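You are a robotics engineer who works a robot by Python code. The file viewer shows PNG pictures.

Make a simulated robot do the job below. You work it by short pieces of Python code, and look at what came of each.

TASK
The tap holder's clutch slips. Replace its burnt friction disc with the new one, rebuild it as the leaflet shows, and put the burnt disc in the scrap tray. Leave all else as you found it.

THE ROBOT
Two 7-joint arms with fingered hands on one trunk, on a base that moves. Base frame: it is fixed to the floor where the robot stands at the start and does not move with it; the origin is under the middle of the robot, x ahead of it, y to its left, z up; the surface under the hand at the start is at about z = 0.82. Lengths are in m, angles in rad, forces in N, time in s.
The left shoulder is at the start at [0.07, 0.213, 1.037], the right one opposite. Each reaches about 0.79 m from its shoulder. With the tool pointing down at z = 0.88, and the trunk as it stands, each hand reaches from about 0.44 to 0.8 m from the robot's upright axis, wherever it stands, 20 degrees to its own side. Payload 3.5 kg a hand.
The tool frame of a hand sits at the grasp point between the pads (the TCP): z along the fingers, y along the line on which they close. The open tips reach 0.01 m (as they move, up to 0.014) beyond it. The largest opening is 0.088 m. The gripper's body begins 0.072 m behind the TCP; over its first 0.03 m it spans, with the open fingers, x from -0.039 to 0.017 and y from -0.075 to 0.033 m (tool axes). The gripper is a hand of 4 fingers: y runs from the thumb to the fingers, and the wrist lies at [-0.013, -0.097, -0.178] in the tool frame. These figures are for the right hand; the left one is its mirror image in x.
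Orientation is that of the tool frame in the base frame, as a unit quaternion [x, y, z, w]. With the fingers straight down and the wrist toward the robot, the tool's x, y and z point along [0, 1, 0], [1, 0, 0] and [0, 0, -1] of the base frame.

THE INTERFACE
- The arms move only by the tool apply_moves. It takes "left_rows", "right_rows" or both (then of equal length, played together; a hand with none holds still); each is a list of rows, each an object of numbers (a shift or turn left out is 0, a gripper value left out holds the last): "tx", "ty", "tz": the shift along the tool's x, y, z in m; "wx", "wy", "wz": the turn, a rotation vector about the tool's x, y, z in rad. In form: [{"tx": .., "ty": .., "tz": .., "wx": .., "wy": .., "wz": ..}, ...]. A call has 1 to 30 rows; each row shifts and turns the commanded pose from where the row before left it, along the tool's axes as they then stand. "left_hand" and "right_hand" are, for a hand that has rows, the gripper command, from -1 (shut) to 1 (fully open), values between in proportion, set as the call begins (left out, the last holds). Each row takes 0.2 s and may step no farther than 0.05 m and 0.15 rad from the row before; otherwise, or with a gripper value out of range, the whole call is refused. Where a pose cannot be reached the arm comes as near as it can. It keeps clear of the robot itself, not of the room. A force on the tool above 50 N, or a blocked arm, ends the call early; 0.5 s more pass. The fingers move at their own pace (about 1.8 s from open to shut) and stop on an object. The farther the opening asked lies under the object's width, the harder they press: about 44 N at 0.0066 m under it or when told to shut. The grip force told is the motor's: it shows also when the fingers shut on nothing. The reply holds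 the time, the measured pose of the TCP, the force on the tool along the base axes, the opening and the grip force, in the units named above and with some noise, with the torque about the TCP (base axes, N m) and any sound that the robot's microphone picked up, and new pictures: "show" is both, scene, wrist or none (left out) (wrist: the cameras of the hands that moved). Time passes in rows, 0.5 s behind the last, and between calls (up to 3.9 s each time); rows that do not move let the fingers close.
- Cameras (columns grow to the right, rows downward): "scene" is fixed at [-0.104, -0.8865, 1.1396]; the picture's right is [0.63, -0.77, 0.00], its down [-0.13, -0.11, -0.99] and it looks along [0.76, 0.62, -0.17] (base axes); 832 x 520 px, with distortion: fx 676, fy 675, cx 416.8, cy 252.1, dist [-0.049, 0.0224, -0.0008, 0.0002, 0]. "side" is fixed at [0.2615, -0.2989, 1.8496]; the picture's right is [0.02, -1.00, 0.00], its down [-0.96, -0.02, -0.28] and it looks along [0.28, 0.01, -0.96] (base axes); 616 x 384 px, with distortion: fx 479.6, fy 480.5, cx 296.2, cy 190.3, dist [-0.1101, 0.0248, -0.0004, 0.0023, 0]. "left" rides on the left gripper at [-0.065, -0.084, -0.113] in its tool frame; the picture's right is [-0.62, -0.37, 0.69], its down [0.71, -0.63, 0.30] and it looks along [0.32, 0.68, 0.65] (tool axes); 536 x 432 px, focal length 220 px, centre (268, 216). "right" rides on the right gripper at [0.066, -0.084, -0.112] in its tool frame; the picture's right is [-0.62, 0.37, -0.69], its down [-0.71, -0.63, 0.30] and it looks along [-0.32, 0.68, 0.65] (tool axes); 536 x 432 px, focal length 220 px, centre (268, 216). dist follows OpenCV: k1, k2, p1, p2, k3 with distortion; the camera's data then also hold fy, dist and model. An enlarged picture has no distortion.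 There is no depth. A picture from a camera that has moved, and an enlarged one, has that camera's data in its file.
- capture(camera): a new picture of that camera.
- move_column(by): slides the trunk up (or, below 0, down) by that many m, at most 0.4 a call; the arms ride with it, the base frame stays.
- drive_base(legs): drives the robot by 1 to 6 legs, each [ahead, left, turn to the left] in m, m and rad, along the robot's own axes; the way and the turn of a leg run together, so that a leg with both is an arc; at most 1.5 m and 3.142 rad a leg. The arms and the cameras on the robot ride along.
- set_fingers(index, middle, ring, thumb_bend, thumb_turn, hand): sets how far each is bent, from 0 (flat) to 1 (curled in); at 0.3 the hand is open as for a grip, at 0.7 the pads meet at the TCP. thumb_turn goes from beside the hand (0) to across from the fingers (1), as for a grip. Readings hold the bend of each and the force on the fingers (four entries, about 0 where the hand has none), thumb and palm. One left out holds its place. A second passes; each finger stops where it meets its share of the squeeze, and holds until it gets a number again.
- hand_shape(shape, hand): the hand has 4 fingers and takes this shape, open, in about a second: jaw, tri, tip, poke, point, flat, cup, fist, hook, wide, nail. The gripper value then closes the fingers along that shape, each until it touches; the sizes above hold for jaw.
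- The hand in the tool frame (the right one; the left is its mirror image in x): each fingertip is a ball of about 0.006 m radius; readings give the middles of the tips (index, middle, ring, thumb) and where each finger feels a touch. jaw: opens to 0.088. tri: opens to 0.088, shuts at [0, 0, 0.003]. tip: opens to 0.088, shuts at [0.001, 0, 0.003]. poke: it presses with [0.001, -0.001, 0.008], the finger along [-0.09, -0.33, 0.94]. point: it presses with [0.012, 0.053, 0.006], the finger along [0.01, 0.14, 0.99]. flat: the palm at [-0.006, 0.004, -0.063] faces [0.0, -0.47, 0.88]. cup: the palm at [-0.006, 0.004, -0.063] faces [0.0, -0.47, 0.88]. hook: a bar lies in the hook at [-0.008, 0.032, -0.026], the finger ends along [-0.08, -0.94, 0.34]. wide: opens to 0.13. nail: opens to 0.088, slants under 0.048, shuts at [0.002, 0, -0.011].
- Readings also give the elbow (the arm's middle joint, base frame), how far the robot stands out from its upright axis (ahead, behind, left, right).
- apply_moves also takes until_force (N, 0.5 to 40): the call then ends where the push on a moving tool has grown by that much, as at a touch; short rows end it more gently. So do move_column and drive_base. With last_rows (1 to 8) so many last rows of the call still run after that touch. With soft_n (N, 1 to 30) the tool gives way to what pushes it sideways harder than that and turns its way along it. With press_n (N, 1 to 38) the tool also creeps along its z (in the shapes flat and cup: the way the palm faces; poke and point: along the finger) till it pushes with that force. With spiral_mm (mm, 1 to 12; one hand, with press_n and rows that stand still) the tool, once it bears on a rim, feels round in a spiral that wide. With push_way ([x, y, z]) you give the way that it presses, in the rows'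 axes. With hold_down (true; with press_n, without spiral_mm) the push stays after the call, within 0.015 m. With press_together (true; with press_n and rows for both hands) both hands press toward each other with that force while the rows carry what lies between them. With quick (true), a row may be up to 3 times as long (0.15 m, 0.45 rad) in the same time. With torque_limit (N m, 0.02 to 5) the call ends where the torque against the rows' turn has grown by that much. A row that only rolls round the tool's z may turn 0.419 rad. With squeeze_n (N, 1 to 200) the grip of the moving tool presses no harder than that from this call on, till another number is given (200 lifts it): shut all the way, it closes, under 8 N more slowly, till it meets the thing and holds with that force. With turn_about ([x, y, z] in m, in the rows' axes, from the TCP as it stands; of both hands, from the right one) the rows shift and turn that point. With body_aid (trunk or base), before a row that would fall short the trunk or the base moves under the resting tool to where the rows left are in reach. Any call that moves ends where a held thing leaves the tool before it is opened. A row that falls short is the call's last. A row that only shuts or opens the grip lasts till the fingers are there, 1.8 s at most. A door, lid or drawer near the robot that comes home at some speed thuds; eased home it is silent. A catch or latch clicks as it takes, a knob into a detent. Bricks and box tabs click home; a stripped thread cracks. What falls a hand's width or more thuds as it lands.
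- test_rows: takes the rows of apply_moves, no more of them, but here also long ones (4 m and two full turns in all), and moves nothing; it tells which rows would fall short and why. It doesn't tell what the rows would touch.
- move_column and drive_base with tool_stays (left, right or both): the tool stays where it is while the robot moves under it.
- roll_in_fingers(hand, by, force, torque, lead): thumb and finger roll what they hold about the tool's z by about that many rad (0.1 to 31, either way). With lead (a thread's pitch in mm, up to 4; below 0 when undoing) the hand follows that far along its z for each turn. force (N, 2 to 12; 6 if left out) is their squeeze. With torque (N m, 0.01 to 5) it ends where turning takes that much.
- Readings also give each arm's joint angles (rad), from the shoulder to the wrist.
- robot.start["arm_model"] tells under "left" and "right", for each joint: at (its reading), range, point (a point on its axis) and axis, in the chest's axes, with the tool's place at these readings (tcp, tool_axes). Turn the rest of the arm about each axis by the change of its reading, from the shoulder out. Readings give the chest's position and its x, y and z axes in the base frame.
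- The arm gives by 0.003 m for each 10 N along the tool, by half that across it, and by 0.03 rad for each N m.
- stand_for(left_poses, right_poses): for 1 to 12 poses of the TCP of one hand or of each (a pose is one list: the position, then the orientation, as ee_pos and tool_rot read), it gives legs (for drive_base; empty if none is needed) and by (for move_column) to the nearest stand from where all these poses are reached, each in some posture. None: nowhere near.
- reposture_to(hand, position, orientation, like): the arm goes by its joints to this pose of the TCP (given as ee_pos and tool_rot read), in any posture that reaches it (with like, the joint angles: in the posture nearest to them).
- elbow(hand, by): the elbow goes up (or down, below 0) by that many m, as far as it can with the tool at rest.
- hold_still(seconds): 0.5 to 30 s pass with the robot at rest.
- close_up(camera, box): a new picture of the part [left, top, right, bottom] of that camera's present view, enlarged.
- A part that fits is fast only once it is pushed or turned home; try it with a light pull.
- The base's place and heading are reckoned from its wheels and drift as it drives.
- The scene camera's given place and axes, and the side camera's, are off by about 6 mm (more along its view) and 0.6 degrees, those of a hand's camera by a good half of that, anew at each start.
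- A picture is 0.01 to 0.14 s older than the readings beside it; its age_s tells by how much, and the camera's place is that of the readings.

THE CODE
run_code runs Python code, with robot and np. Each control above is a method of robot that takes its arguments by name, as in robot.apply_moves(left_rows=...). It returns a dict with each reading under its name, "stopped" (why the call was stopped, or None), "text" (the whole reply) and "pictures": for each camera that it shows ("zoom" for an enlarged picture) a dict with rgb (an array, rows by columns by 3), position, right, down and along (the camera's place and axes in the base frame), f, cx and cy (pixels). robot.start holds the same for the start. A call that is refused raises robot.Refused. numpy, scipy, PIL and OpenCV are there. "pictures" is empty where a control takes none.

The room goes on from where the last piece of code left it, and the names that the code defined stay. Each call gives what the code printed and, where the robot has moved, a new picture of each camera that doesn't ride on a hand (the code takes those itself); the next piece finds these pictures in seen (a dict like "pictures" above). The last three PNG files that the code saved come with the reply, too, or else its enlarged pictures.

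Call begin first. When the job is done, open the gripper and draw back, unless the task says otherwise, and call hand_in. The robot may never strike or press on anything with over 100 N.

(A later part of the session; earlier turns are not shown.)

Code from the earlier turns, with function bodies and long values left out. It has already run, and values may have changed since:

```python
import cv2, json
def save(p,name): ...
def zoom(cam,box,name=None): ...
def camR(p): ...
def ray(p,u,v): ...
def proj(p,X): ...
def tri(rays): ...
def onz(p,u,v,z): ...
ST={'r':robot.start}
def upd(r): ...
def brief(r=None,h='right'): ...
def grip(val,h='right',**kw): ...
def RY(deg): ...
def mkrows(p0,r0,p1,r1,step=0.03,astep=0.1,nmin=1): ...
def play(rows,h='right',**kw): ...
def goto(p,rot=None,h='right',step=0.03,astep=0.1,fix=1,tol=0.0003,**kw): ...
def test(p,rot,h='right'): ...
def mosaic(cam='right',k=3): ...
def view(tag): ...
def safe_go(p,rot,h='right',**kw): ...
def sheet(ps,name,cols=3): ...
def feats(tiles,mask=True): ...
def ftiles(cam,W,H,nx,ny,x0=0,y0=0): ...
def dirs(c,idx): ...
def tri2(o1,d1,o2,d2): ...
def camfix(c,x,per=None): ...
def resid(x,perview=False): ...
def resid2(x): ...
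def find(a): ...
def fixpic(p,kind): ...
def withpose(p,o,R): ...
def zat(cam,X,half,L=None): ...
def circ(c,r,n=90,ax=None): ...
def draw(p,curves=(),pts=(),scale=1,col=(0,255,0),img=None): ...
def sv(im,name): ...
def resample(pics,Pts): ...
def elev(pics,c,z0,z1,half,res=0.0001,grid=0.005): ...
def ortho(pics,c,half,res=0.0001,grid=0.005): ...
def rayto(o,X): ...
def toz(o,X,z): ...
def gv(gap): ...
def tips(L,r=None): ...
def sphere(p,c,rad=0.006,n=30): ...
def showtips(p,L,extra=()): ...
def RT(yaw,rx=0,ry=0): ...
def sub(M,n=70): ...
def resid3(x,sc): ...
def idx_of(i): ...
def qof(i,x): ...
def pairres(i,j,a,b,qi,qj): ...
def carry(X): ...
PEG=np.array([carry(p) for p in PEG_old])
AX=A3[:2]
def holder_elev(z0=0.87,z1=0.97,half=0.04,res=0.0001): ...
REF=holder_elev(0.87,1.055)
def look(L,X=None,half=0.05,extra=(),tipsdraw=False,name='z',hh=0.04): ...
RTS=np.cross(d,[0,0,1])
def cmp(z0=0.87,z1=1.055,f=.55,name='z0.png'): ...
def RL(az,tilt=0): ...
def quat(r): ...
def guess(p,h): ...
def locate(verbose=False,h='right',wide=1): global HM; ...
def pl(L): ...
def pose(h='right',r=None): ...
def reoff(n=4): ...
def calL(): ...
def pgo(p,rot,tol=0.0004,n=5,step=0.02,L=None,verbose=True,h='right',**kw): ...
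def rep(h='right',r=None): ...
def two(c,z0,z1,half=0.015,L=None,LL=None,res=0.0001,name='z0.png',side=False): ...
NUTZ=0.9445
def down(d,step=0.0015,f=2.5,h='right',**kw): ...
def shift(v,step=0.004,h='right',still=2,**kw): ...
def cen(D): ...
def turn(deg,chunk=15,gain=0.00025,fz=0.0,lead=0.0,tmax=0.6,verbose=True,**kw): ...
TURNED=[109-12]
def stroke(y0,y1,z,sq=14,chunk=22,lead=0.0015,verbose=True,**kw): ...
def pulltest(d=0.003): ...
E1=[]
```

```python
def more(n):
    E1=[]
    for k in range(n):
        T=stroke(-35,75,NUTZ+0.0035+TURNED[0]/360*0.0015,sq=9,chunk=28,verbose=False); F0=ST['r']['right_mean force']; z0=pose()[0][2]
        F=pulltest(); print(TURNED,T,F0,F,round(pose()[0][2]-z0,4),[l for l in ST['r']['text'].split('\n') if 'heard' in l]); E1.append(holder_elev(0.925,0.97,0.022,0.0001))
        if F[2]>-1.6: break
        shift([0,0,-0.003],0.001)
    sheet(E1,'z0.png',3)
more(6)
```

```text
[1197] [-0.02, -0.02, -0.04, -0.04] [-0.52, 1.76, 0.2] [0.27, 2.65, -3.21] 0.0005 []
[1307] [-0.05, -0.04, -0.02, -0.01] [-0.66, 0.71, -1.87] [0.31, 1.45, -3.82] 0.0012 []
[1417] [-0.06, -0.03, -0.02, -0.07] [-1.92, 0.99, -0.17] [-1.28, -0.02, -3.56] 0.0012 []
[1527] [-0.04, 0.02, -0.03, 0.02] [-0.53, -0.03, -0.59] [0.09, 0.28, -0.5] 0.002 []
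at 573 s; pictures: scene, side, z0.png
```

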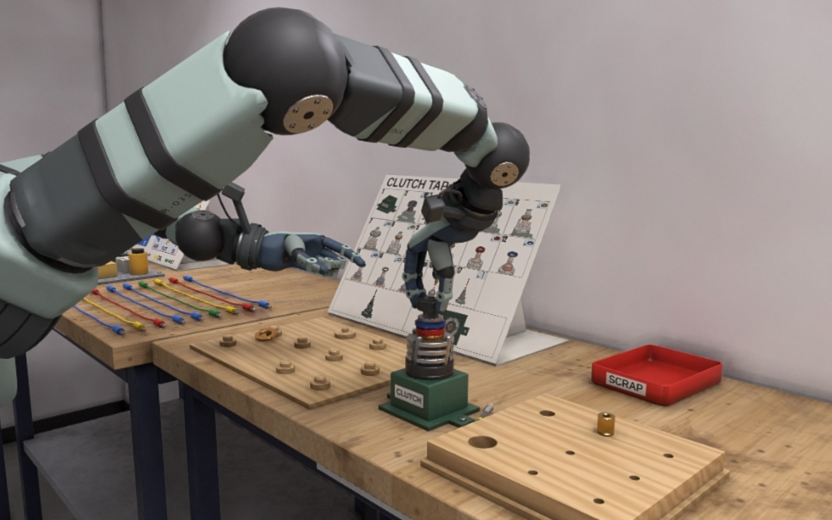

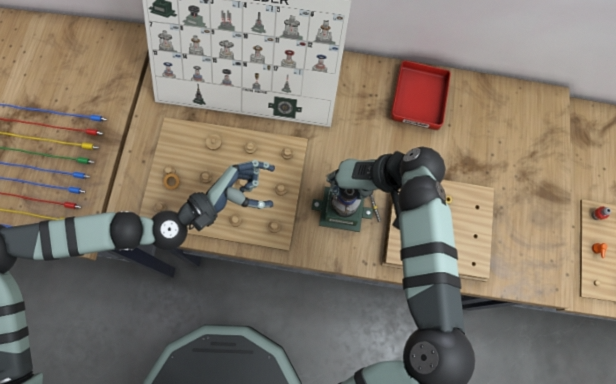

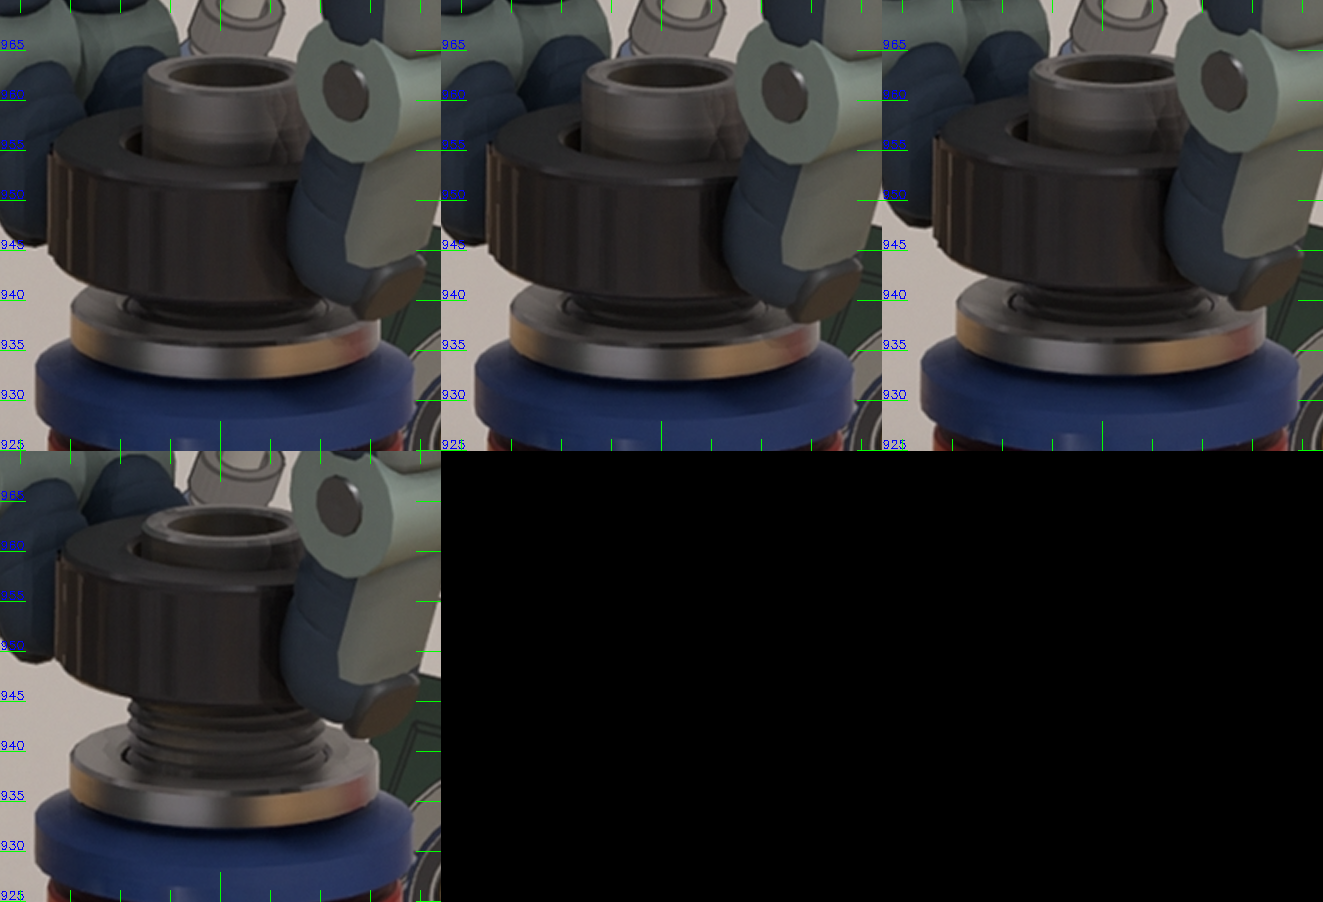

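```python
r=shift([0,0,0.028],0.003); rep()
safe_go([0.50,-0.05,1.04],RL(-90,30),'left',fix=0); safe_go([0.47,0.27,1.10],RY(0),'left',fix=0)
Q=RY(15)
safe_go([*AX,0.99],Q,fix=0)
L=locate(True)
def inhand(L,D,zs,half=0.024,name='z0.png'):
    c=L['p']+L['r'].apply(cen(D)); print('nominal centre',c)
    two(c,c[2]+zs[0],c[2]+zs[1],half,L,name=name)
    return c
c=inhand(L,0.036,(-0.025,0.02))
sv(holder_elev(0.875,0.97,0.035,0.0001),'z1.png')
```

```text
r stop=None pos=[ 0.5216 -0.4016  0.9867] F=[-0.13, 0.01, -0.33] T=[0.03, -0.03, 0.02] gap=0.0249 gf=8.7 ff=[4.6, 4.6, 0.1, 0.0, 8.8, 0.0]
     touch [[0.0072, 0.0132, 0.0038], [-0.006, 0.0141, 0.0033], None, [-0.0003, -0.0183, 0.0026]] ["right joints allow a turn about the tool's z of: [3.316, -1.222]"]
  loc n 842 tcp [ 0.5209 -0.4048  0.9905] rot [-0.17  0.17 15.68] read [ 0.5193 -0.4049  0.9907] F [-1.1, 0.3, -1.0]
nominal centre [ 0.5206 -0.405   0.9905]
  right dir [ 0.611  -0.7916] elev 11.2
  right dir [-0.3679 -0.9299] elev 48.7
at 584 s; pictures: scene, side, z0.png, z1.png
```

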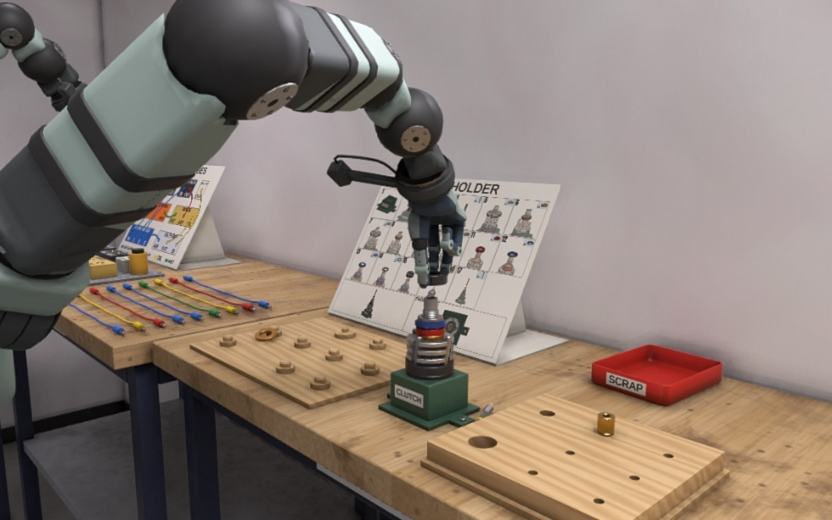

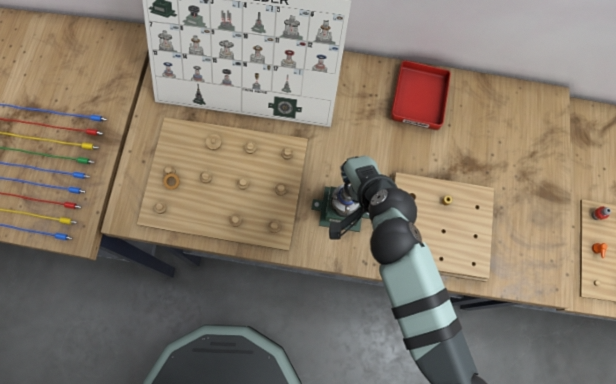

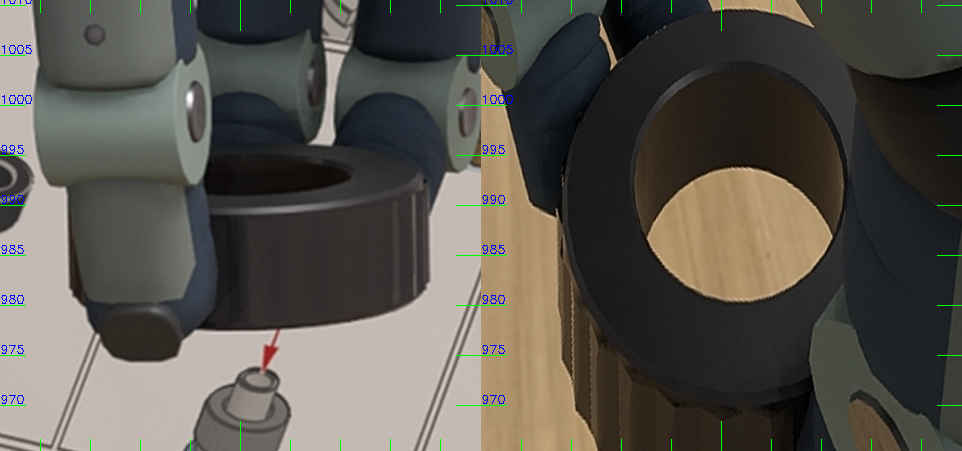

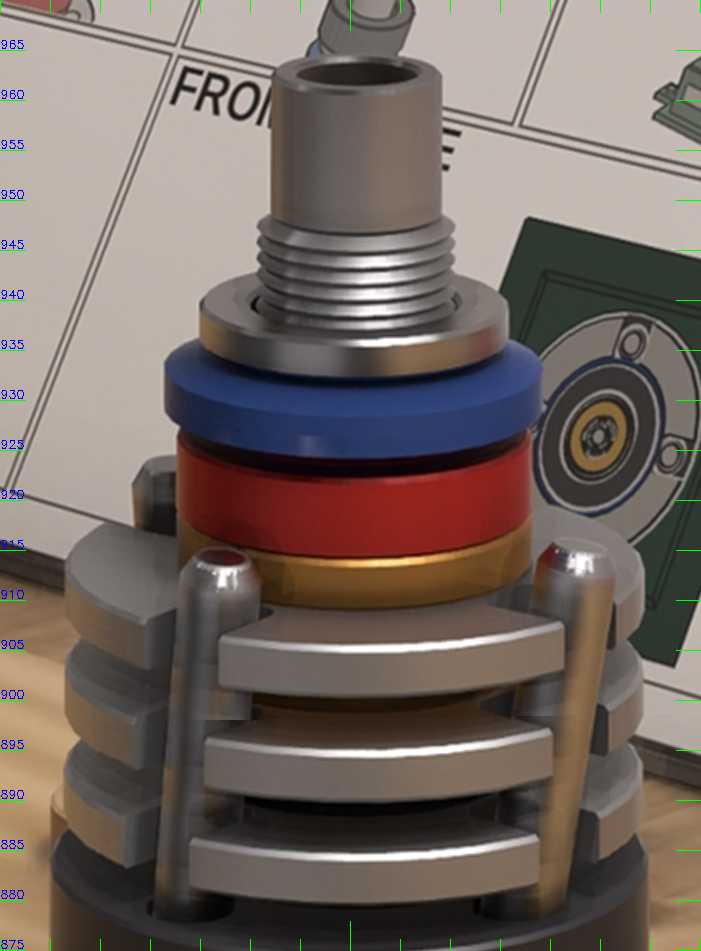

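```python
def fly(xy,rot,z=0.99,step=0.02):
    p,q=pose()
    if p[2]<z-0.003: 
        if not safe_go([p[0],p[1],z],q,fix=0,step=step): raise RuntimeError('reach')
    if not safe_go([*xy[:2],z],rot,fix=0,step=step): raise RuntimeError('reach')
def to_peg(k,rot,off,hb,clear=0.011):
    """off: part centre in tool frame; hb: TCP height over the part's bottom"""
    t=PEG[k]-rot.apply([off[0],off[1],0])
    fly(t,rot)
    if not safe_go([*t[:2],PEG[k][2]+hb+0.03],rot,fix=0,step=0.02): raise RuntimeError('reach')
    return pgo([*t[:2],PEG[k][2]+hb+clear],rot,tol=0.0005)
def setdown(zrest,f=2.0,extra=0.0015):
    L=locate(); r=down(L['p'][2]-zrest+extra,f=f); L=locate(True); rep(); print('   above rest by',round((L['p'][2]-zrest)*1000,1),'mm'); return L
L=to_peg(2,Q,(-0.0017,-0.0014),0.0093)
L=setdown(0.8345+0.0093)
sheet([zat('side',PEG[2],0.05),zat('right',PEG[2],0.04,L)],'z0.png',2)
```

```text
loc n 227 tcp [ 0.6447 -0.2771  0.855 ] rot [-0.07 -0.12 14.67] read [ 0.6439 -0.2772  0.8548] F [-0.1, 0.3, -0.7]
STOP: stopped in row 9 (right hand): the force on the tool changed by as much as was asked; the commanded pose now lies on the row's line, as far along as the tool got
  loc n 170 tcp [ 0.6444 -0.2768  0.8437] rot [-0.12 -0.09 14.63] read [ 0.6437 -0.277   0.8431] F [-0.3, 1.0, 0.4]
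  r stop=stopped in row 9 (right hand): the force on the tool changed by as much as was asked; the commanded pose now lies on the row's line, as far along as the tool got pos=[ 0.6437 -0.277   0.8431] F=[-0.3, 1.0, 0.4] T=[0.05, 0.02, 0.0] gap=0.0245 gf=9.0 ff=[5.2, 4.7, 0.1, 0.0, 9.3, 0.1]
     touch [[0.0062, 0.0138, 0.0032], [-0.007, 0.0151, 0.0034], None, [0.0002, -0.0185, 0.0025]] ["right joints allow a turn about the tool's z of: [1.396, -1.396]", "stopped in row 9 (right hand): the force on the tool changed by as much as was asked; the commanded pose now lies on the row's line, as far along as the tool got"]
   above rest by -0.1 mm
at 594 s; pictures: scene, side, z0.png
```

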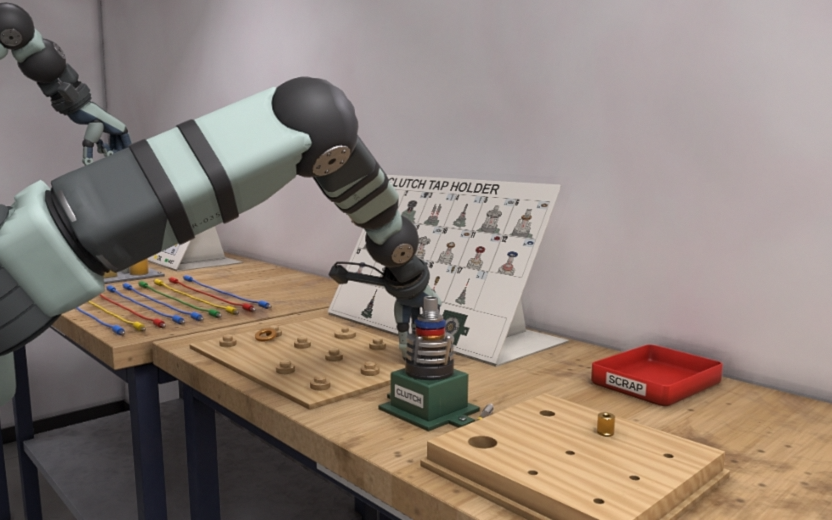

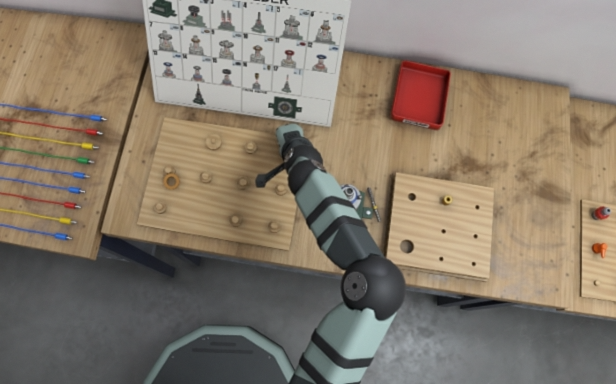

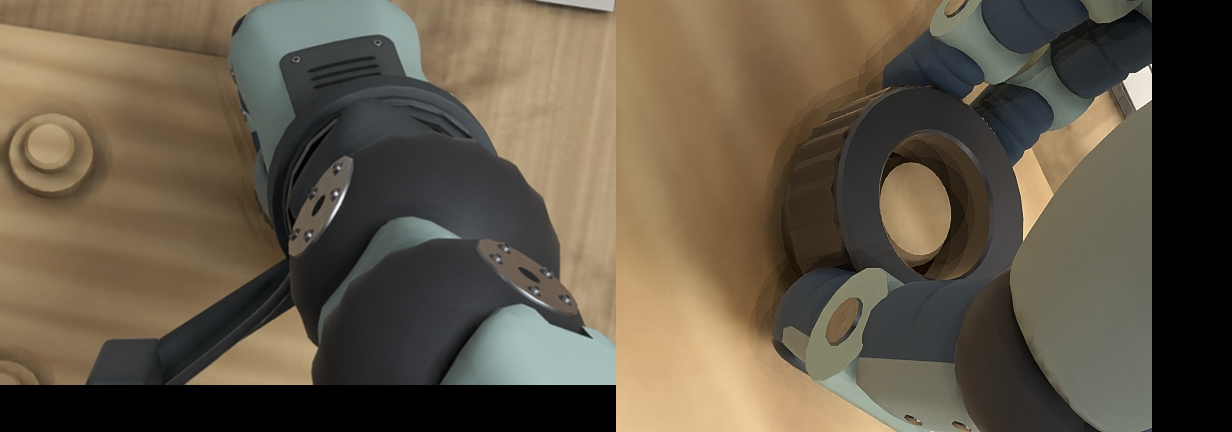

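```python
NUT_AT=L['p']+L['r'].apply([-0.0017,-0.0014,0])
grip(gv(0.052)); shift([0,0,0.03],0.01)
fly([0.56,-0.33],RY(-10),1.0)
sv(ortho([zat('side',[*AX,0.915],0.06)],[*AX,0.9185],0.04),'z1.png')
Q=RY(-43)
fly(AX,Q,1.0)
L=pgo(np.r_[AX,0.975]-Q.apply(cen(0.0355)),Q,tol=0.0008)
L=pgo(np.r_[AX,0.940]-Q.apply(cen(0.0355)),Q,L=L,tol=0.0008,until_force=3)
L=pgo(np.r_[AX,0.9265]-Q.apply(cen(0.0355)),Q,L=L,until_force=3)
rep(); print(ST['r']['right_joint angles'])
sheet([zat('scene',[*AX,0.935],0.06),zat('right',[*AX,0.925],0.04,L)],'z0.png',2)
```

```text
loc n 623 tcp [ 0.5212 -0.4033  0.9743] rot [  0.01   0.02 -43.01] read [ 0.52   -0.4035  0.9742] F [-0.9, -0.7, -0.1]
  loc n 486 tcp [ 0.5214 -0.4029  0.9409] rot [  0.01  -0.01 -42.99] read [ 0.5217 -0.4031  0.9408] F [-0.6, -0.6, -0.3]
  loc n 547 tcp [ 0.5214 -0.403   0.9265] rot [ -0.01  -0.01 -42.97] read [ 0.5199 -0.4044  0.9271] F [0.6, 0.2, 1.1]
  r stop=None pos=[ 0.5199 -0.4044  0.9271] F=[0.6, 0.2, 1.1] T=[0.01, 0.0, -0.02] gap=0.0543 gf=0.1 ff=[0.1, 0.0, 0.0, 0.1, 0.0, 0.1]
     touch None ["right joints allow a turn about the tool's z of: [3.84, -4.712]"]
[2.58, 0.585, 0.565, 1.909, 1.171, -0.01, 0.213]
at 606 s; pictures: scene, side, z1.png, z0.png
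```

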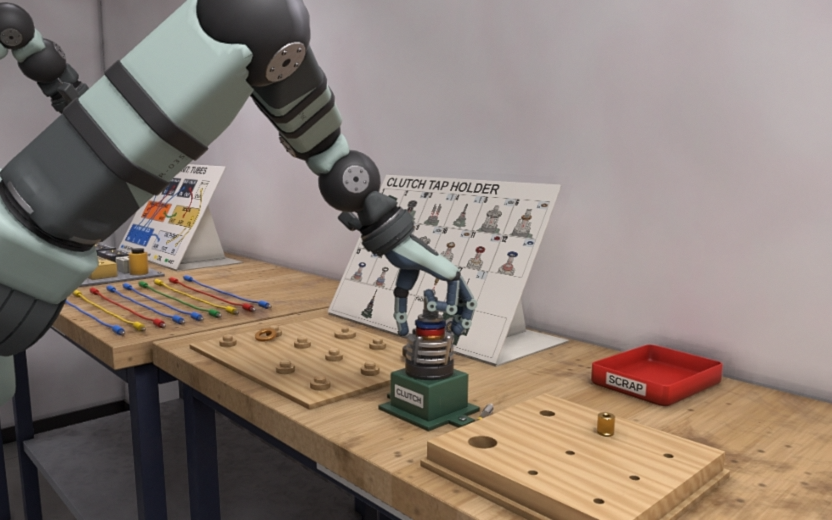

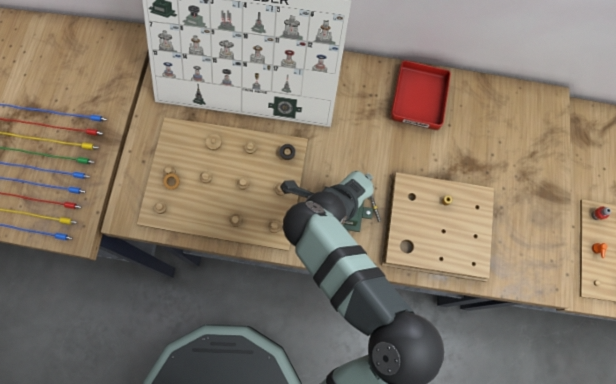

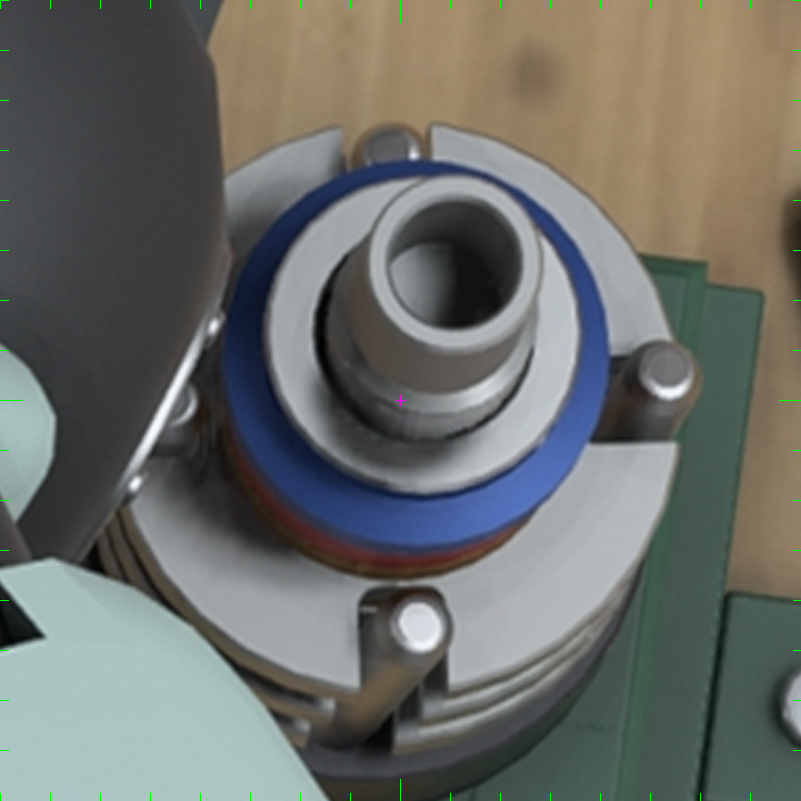

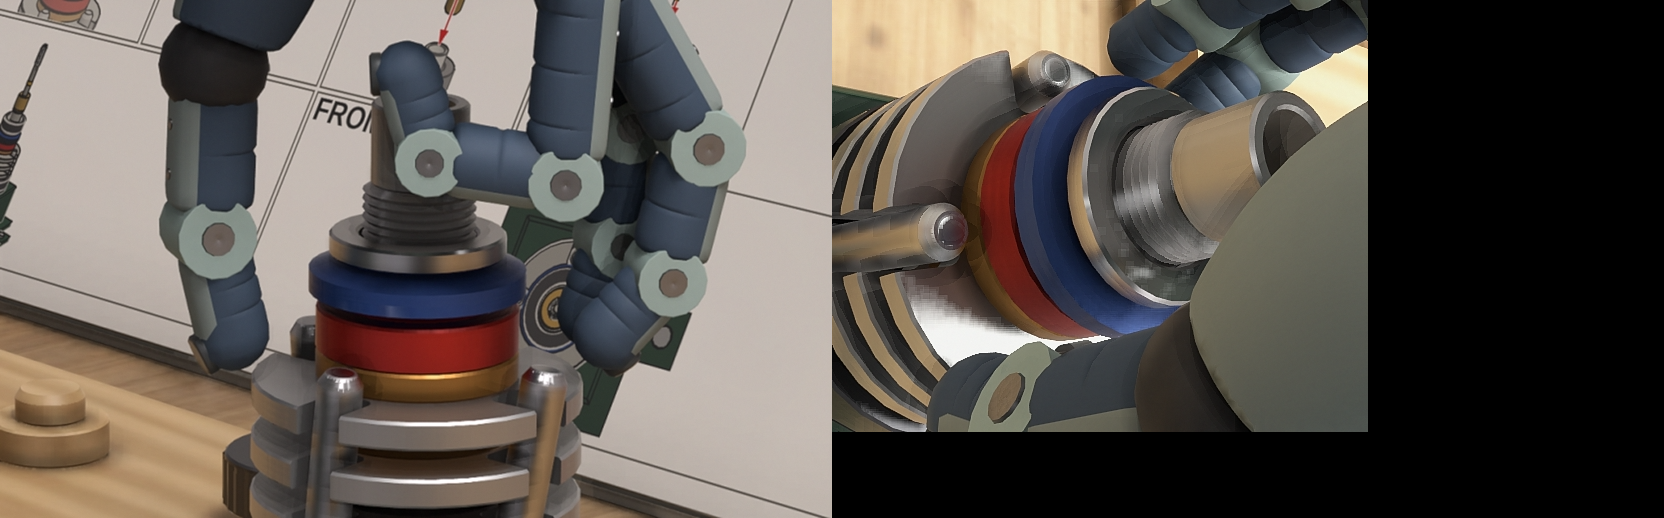

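```python
L=pgo(np.r_[AX,0.9274]+0.0004*RTS-Q.apply(cen(0.0355)),Q,L=L)
r=grip(-1,squeeze_n=7.5); r=upd(robot.hold_still(seconds=1.0)); rep()
a=holder_elev(0.90,0.97,0.04)
r=shift([0,0,0.004],0.001,still=3); rep()
sheet([a,holder_elev(0.90,0.97,0.04)],'z0.png',2)
```

```text
loc n 551 tcp [ 0.5211 -0.4032  0.927 ] rot [  0.01  -0.02 -42.98] read [ 0.5199 -0.4039  0.9282] F [0.1, 0.8, -0.6]
  r stop=None pos=[ 0.5201 -0.4042  0.9279] F=[0.26, -0.74, -0.24] T=[0.01, 0.02, 0.0] gap=0.0266 gf=7.3 ff=[4.3, 3.3, 0.1, 0.0, 6.8, 0.1]
     touch [[0.0072, 0.0149, 0.0039], [-0.0052, 0.0136, 0.003], None, [0.0014, -0.0199, 0.0015]] []
  r stop=None pos=[ 0.5203 -0.4031  0.9314] F=[-0.13, -0.73, -1.42] T=[0.01, 0.0, -0.03] gap=0.0264 gf=7.3 ff=[4.7, 3.1, 0.0, 0.1, 6.7, 0.0]
     touch [[0.0064, 0.0142, 0.0039], [-0.0058, 0.0137, 0.0035], None, [0.0017, -0.0186, 0.0024]] ["right joints allow a turn about the tool's z of: [3.84, -4.712]"]
at 612 s; pictures: scene, side, z0.png
```

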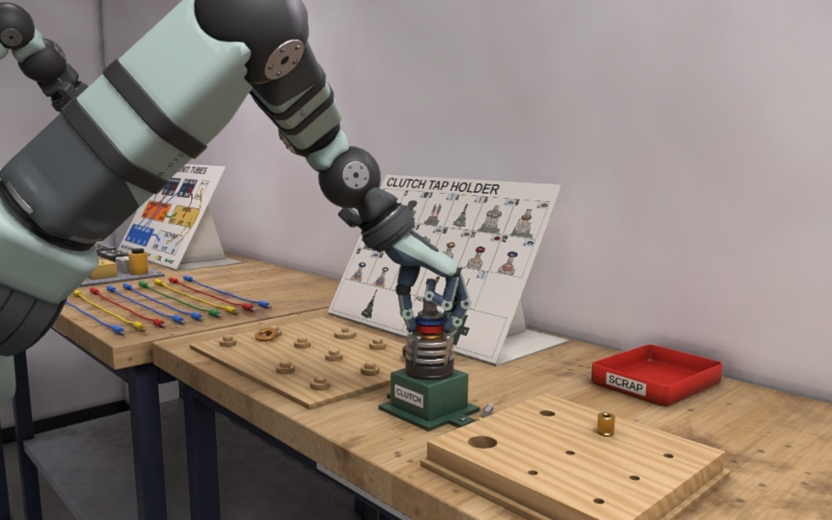

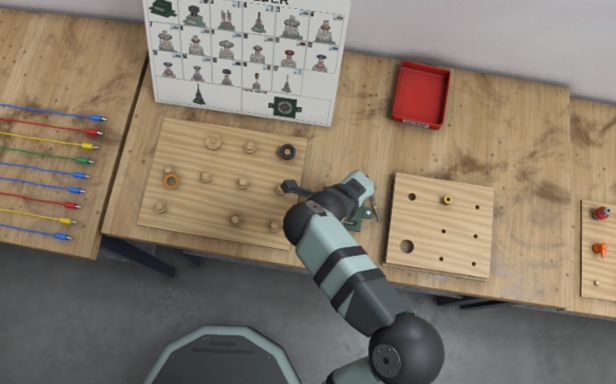

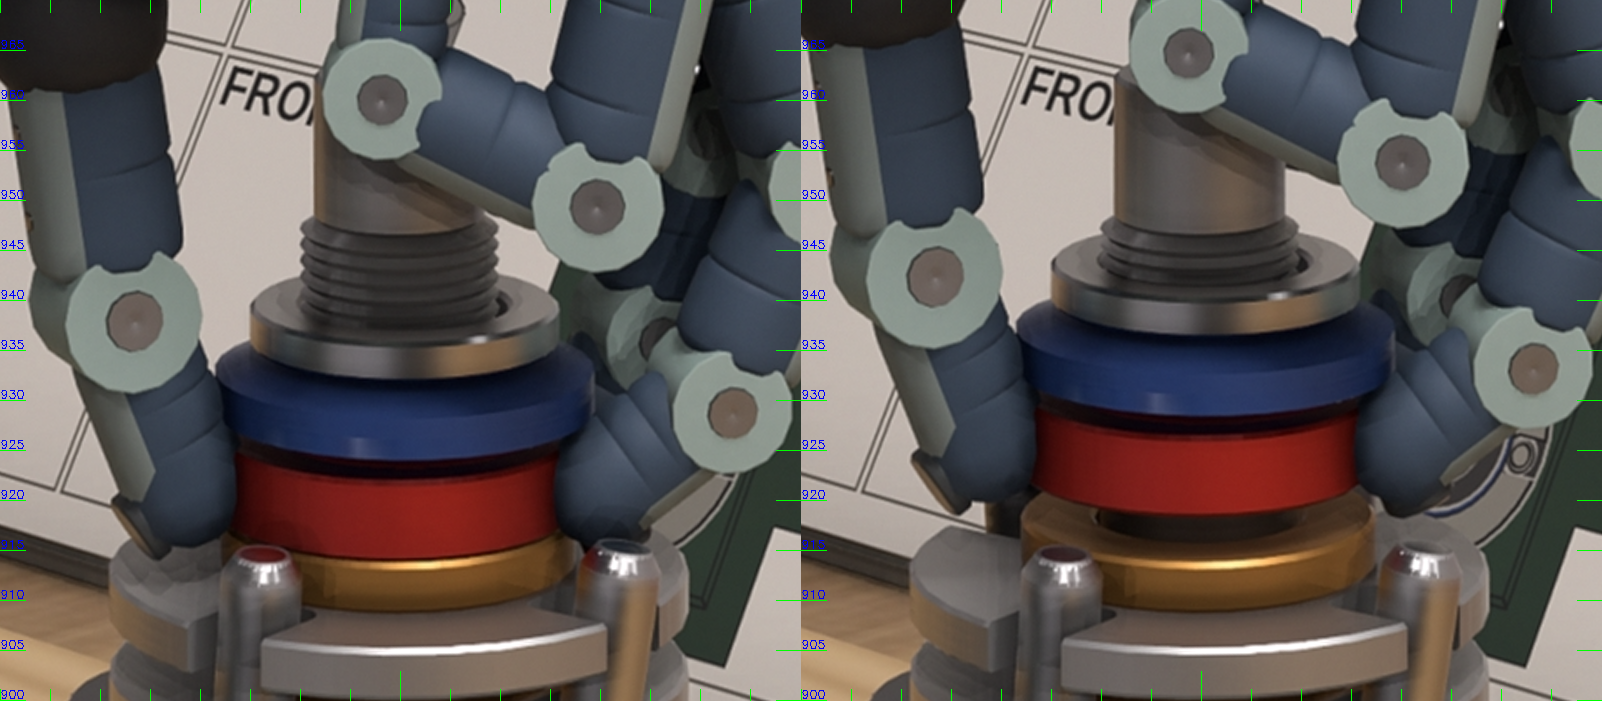

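```python
def lift_off(ztop,step=0.008,fmax=3.5,w=0.0):
    while True:
        p,q=pose()
        if p[2]>ztop-0.001: break
        r=ST['r']; F=np.array(r.get('right_mean force',r['right_ft_force'])); lat=np.clip(F[:2]*0.0003*(abs(F[:2])>0.7),-0.0007,0.0007)
        r=shift([*lat,min(step,ztop-p[2])],0.002,still=3); F=r.get('right_mean force',r['right_ft_force'])
        print('  z',round(pose()[0][2],4),pose()[0][:2],F,r['right_finger forces'],r['right_finger_gap'])
        if r['stopped'] or F[2]<-fmax-w: print('halt'); return False
    return True
lift_off(0.982)
L=locate(True)
c=inhand(L,0.0355,(-0.025,0.025),0.026)
```

```text
z 0.9399 [ 0.5206 -0.4048] [-0.13, 0.05, -0.18] [4.3, 2.8, 0.1, 0.1, 6.9, 0.0] 0.0264
  z 0.9463 [ 0.5199 -0.4038] [-0.49, -0.08, -0.78] [4.3, 2.6, 0.0, 0.1, 7.2, 0.0] 0.0264
  z 0.954 [ 0.5206 -0.4039] [0.49, -0.46, -0.56] [4.5, 3.1, 0.1, 0.1, 6.8, 0.0] 0.0264
  z 0.9624 [ 0.519  -0.4034] [-0.38, 0.2, -0.69] [4.8, 2.6, 0.0, 0.0, 7.2, 0.1] 0.0252
  z 0.9701 [ 0.5202 -0.4036] [0.01, 0.12, -0.7] [4.9, 2.6, 0.0, 0.0, 7.2, 0.0] 0.0252
  z 0.9787 [ 0.5209 -0.4039] [0.26, 0.05, -0.48] [4.6, 3.3, 0.1, 0.0, 7.6, 0.0] 0.0258
  z 0.983 [ 0.5211 -0.4025] [0.38, 0.24, -0.95] [4.5, 3.3, 0.0, 0.1, 7.6, 0.0] 0.0258
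  loc n 704 tcp [ 0.5215 -0.4028  0.982 ] rot [ -0.01  -0.05 -42.98] read [ 0.5211 -0.4025  0.983 ] F [0.38, 0.24, -0.95]
nominal centre [ 0.5213 -0.4027  0.982 ]
  right dir [ 0.6124 -0.7906] elev 11.6
  right dir [-0.9847 -0.1743] elev 48.0
at 622 s; pictures: scene, side, z0.png
```

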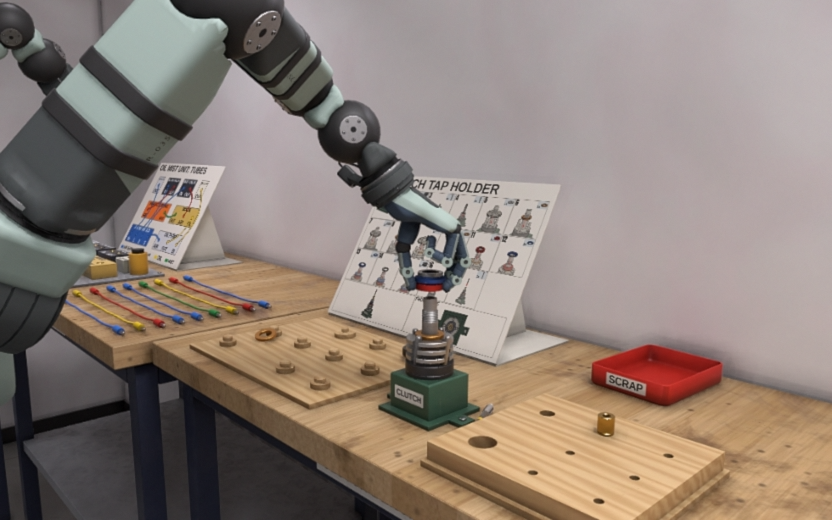

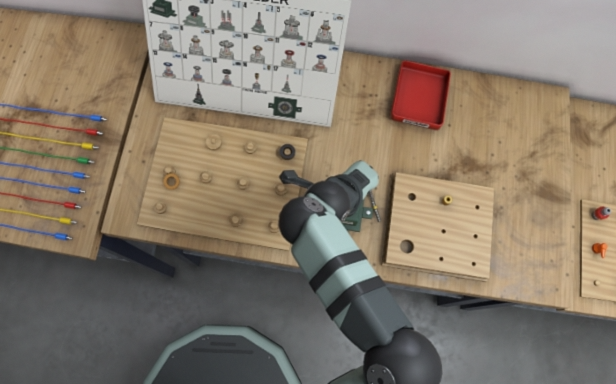

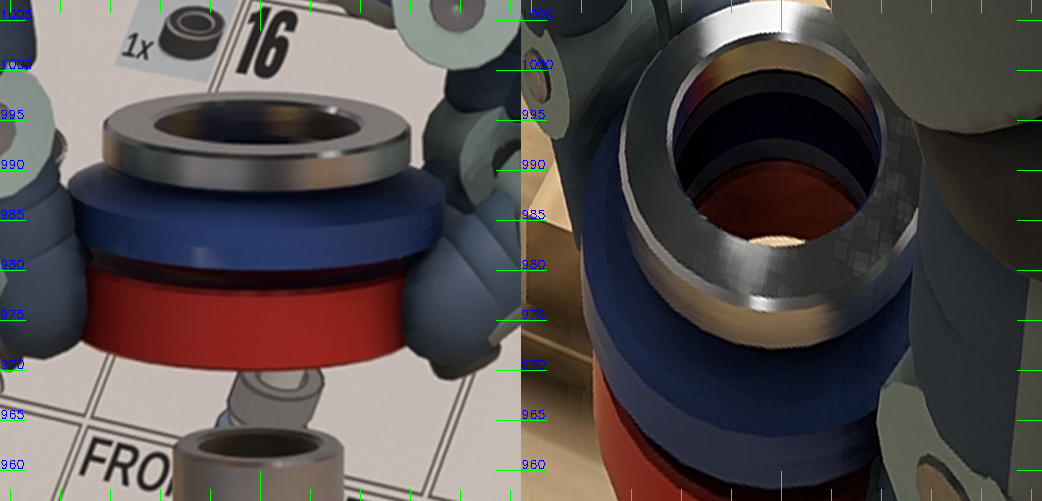

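```python
Q=RY(0)
L=to_peg(6,Q,(0,-0.0005),0.0088)
L=setdown(0.8345+0.0088)
RED_AT=L['p']+L['r'].apply([0,-0.0005,0])
sheet([zat('scene',PEG[6]+[0,0,0.01],0.05),zat('right',PEG[6]+[0,0,0.01],0.04,L)],'z0.png',2)
```

```text
loc n 95 tcp [ 0.5598 -0.2671  0.8549] rot [ 0.09  0.24 -0.16] read [ 0.5585 -0.2673  0.8565] F [-0.7, 0.6, -0.7]
  loc n 83 tcp [ 0.5603 -0.2663  0.8429] rot [-0.01  0.4  -0.3 ] read [ 0.5604 -0.2665  0.8442] F [-0.6, -0.4, -1.2]
  r stop=None pos=[ 0.5604 -0.2665  0.8442] F=[-0.6, -0.4, -1.2] T=[-0.01, -0.02, 0.0] gap=0.0269 gf=7.8 ff=[4.7, 3.0, 0.0, 0.0, 7.2, 0.1]
     touch [[0.0071, 0.0143, 0.0031], [-0.0053, 0.0128, 0.0028], None, [0.0007, -0.0188, 0.0025]] ["right joints allow a turn about the tool's z of: [1.745, -4.189]"]
   above rest by -0.4 mm
at 632 s; pictures: scene, side, z0.png
```

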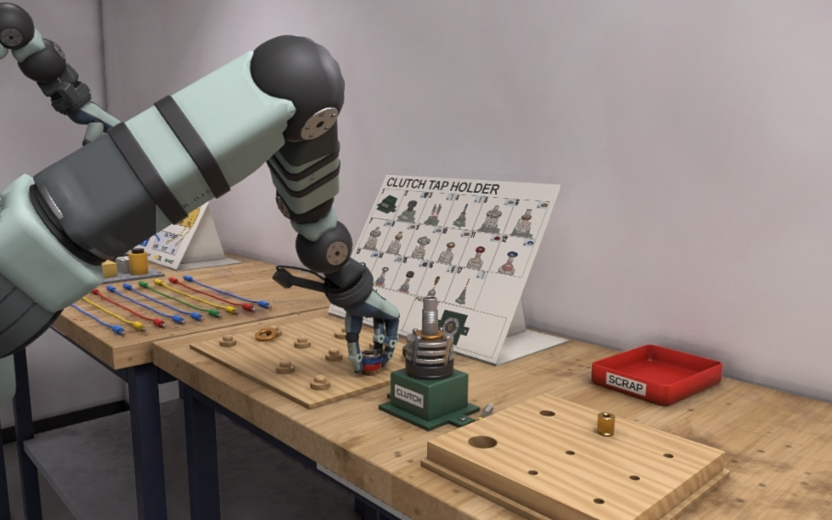

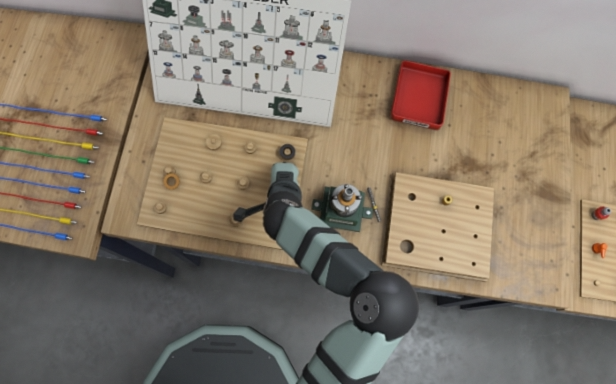

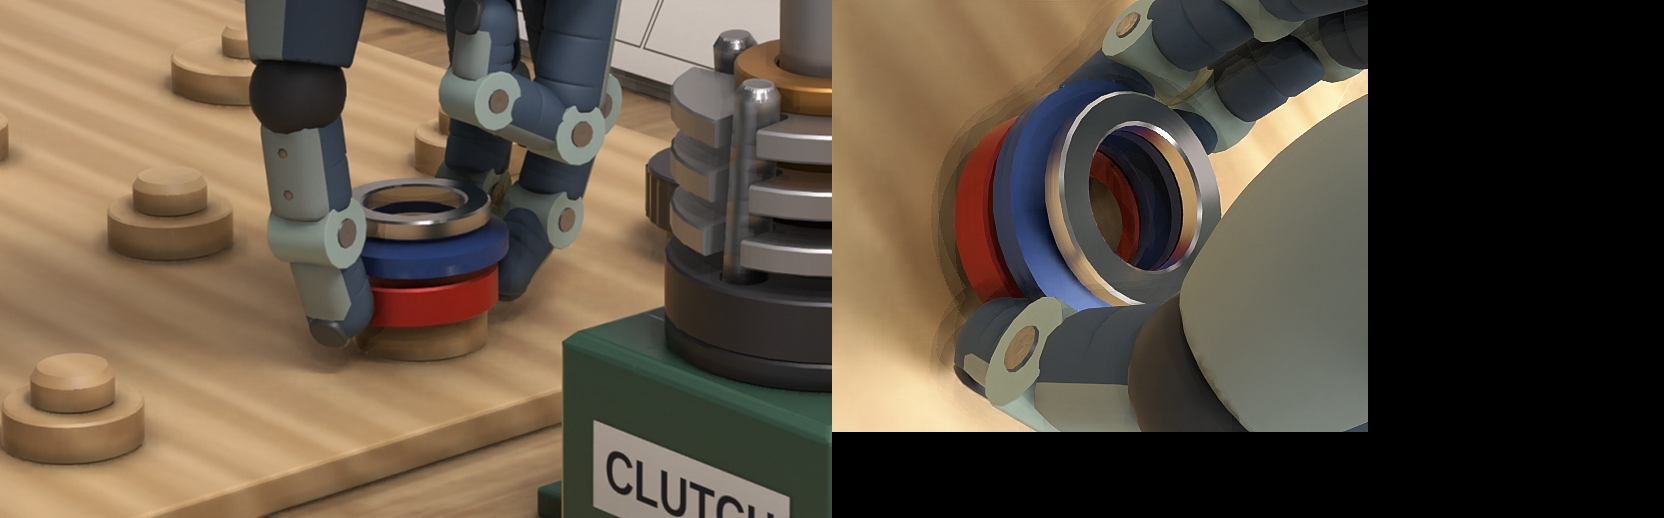

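```python
def settle(maxd=0.003,f=0.5,step=0.0006,h='right'):
    for i in range(int(round(maxd/step))+1):
        r=play([{}]*5,h) if i==0 else shift([0,0,-step],h=h,still=5)
        F=r[h+'_mean force']
        if F[2]>f: break
    print('  settled after',i,'steps, F',F,'z',pose(h)[0][2]); return F[2]>f
settle(); L=locate(True); RED_Z=L['p'][2]
grip(gv(0.054)); shift([0,0,0.035],0.006)
a=elev([zat('scene',PEG[6]+[0,0,0.01],0.05)],PEG[6],0.825,0.865,0.03)
fly([0.58,-0.25],RY(0),1.0)
sheet([a,ortho([zat('side',[*AX,0.915],0.06)],[*AX,0.9135],0.036),holder_elev(0.875,0.945,0.036)],'z0.png',3)
```

```text
settled after 2 steps, F [-0.62, 0.03, 1.0] z 0.8431
  loc n 92 tcp [ 0.5599 -0.2667  0.8418] rot [-0.02  0.35 -0.29] read [ 0.558  -0.266   0.8431] F [-0.62, 0.03, 1.0]
at 642 s; pictures: scene, side
```

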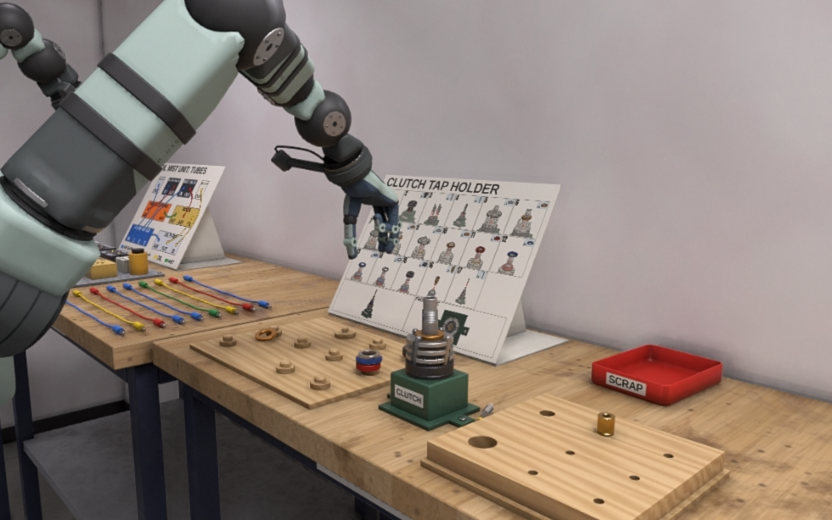

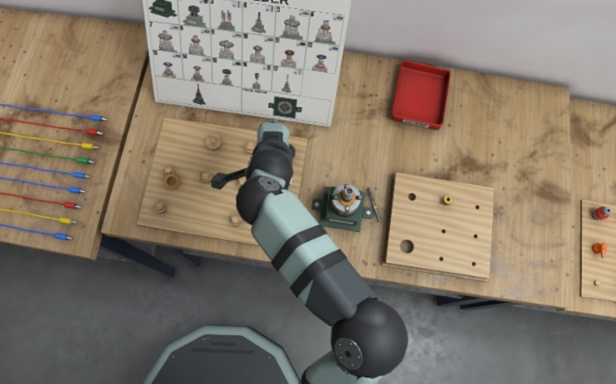

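View /workdir/runs/start0/z0.png

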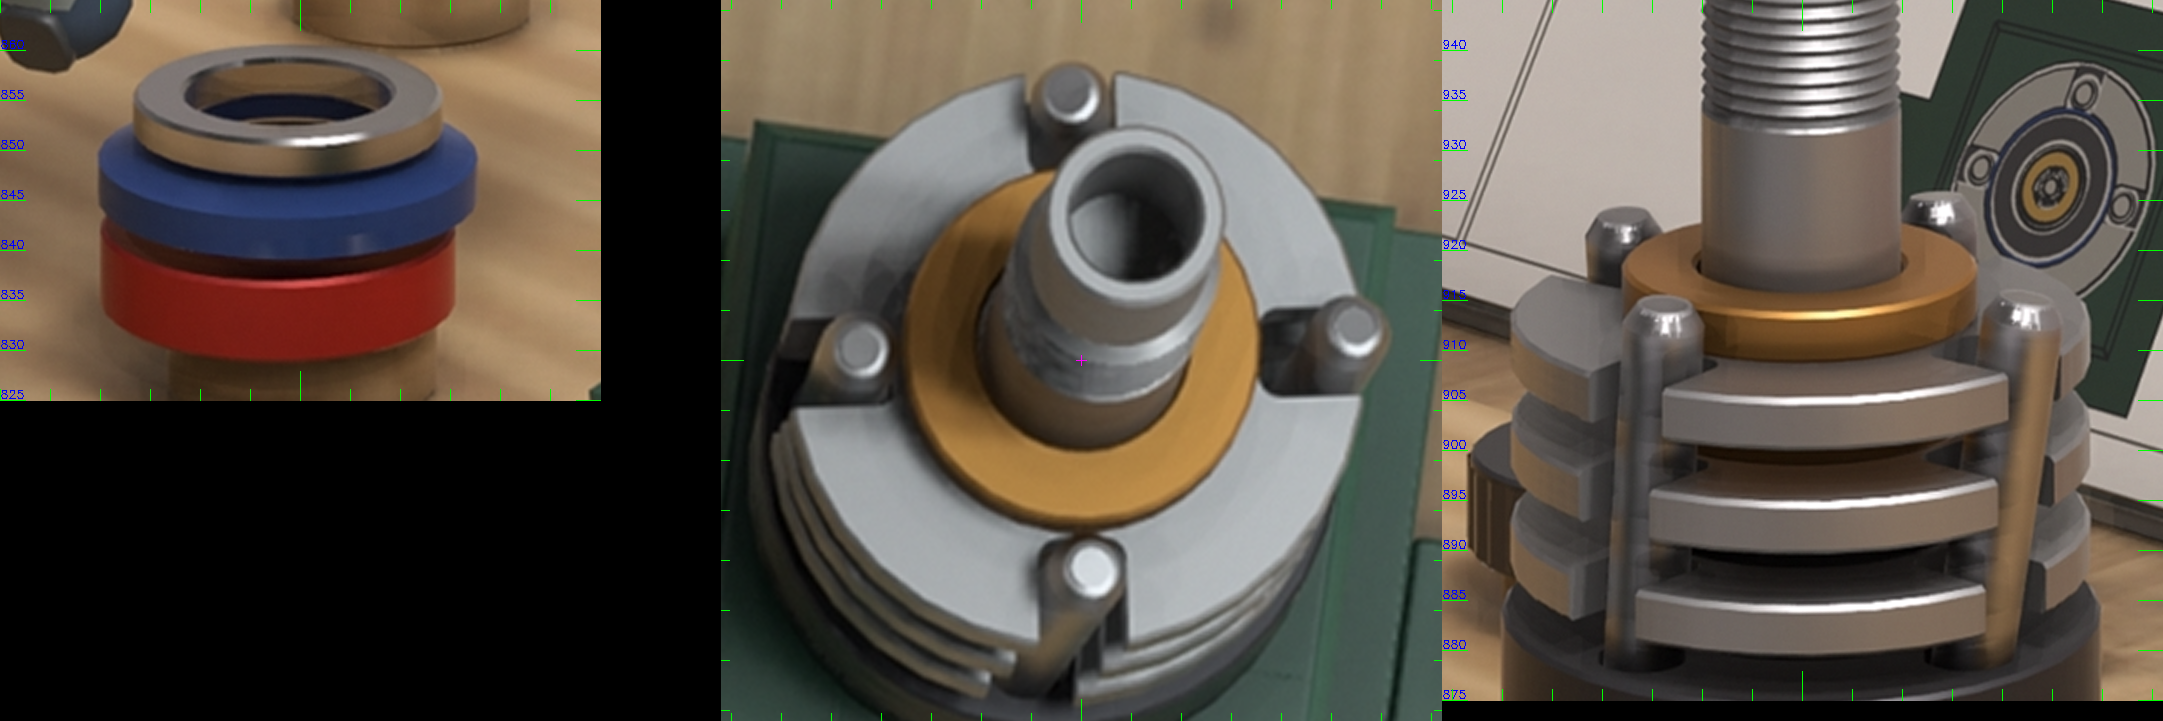

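```python
_cnt=[0]
def out(ps,cols=None):
    _cnt[0]+=1; sheet(ps,f'p{_cnt[0]}.png',cols or len(ps))
Q=RY(-43); grip(gv(0.074))
fly(AX,Q,1.0)
L=pgo(np.r_[AX,0.965]-Q.apply(cen(0.058)),Q,tol=0.001)
L=pgo(np.r_[AX,0.930]-Q.apply(cen(0.058)),Q,L=L,tol=0.0008,until_force=3)
L=pgo(np.r_[AX,0.9146]-Q.apply(cen(0.058)),Q,L=L,until_force=3)
r=grip(-1,squeeze_n=9); r=upd(robot.hold_still(seconds=1.0)); rep()
a=holder_elev(0.875,0.97,0.048,0.00013)
turn(-10,chunk=5)
out([a,holder_elev(0.875,0.97,0.048,0.00013)])
```

```text
loc n 629 tcp [ 0.5215 -0.4025  0.9646] rot [  0.21  -0.1  -43.17] read [ 0.5203 -0.4027  0.9648] F [0.1, -0.5, 0.0]
  loc n 514 tcp [ 0.5211 -0.4029  0.9305] rot [  0.06  -0.09 -43.13] read [ 0.5209 -0.4037  0.9305] F [-0.7, 0.4, 0.0]
  loc n 550 tcp [ 0.5215 -0.4031  0.9148] rot [  0.21  -0.32 -42.94] read [ 0.5213 -0.4038  0.9152] F [-0.6, -0.7, -0.2]
  r stop=None pos=[ 0.5212 -0.404   0.9148] F=[0.19, -0.57, 0.0] T=[-0.02, 0.01, -0.01] gap=0.0522 gf=8.5 ff=[4.1, 4.7, 0.0, 0.0, 8.0, 0.0]
     touch [[0.0056, 0.0264, 0.0035], [-0.0069, 0.0257, 0.003], None, [0.0003, -0.0308, 0.0033]] []
  yaw -48 p [ 0.5208 -0.4023  0.9152] F [-0.07, -2.13, 0.57] Tz 0.03 ff [3.8, 5.4, 0.0, 0.1, 8.0, 0.0] []
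  yaw -53 p [ 0.5202 -0.4027  0.9146] F [0.07, -1.56, -0.06] Tz 0.03 ff [4.1, 5.2, 0.1, 0.0, 7.7, 0.0] []
at 659 s; pictures: scene, side, p1.png
```

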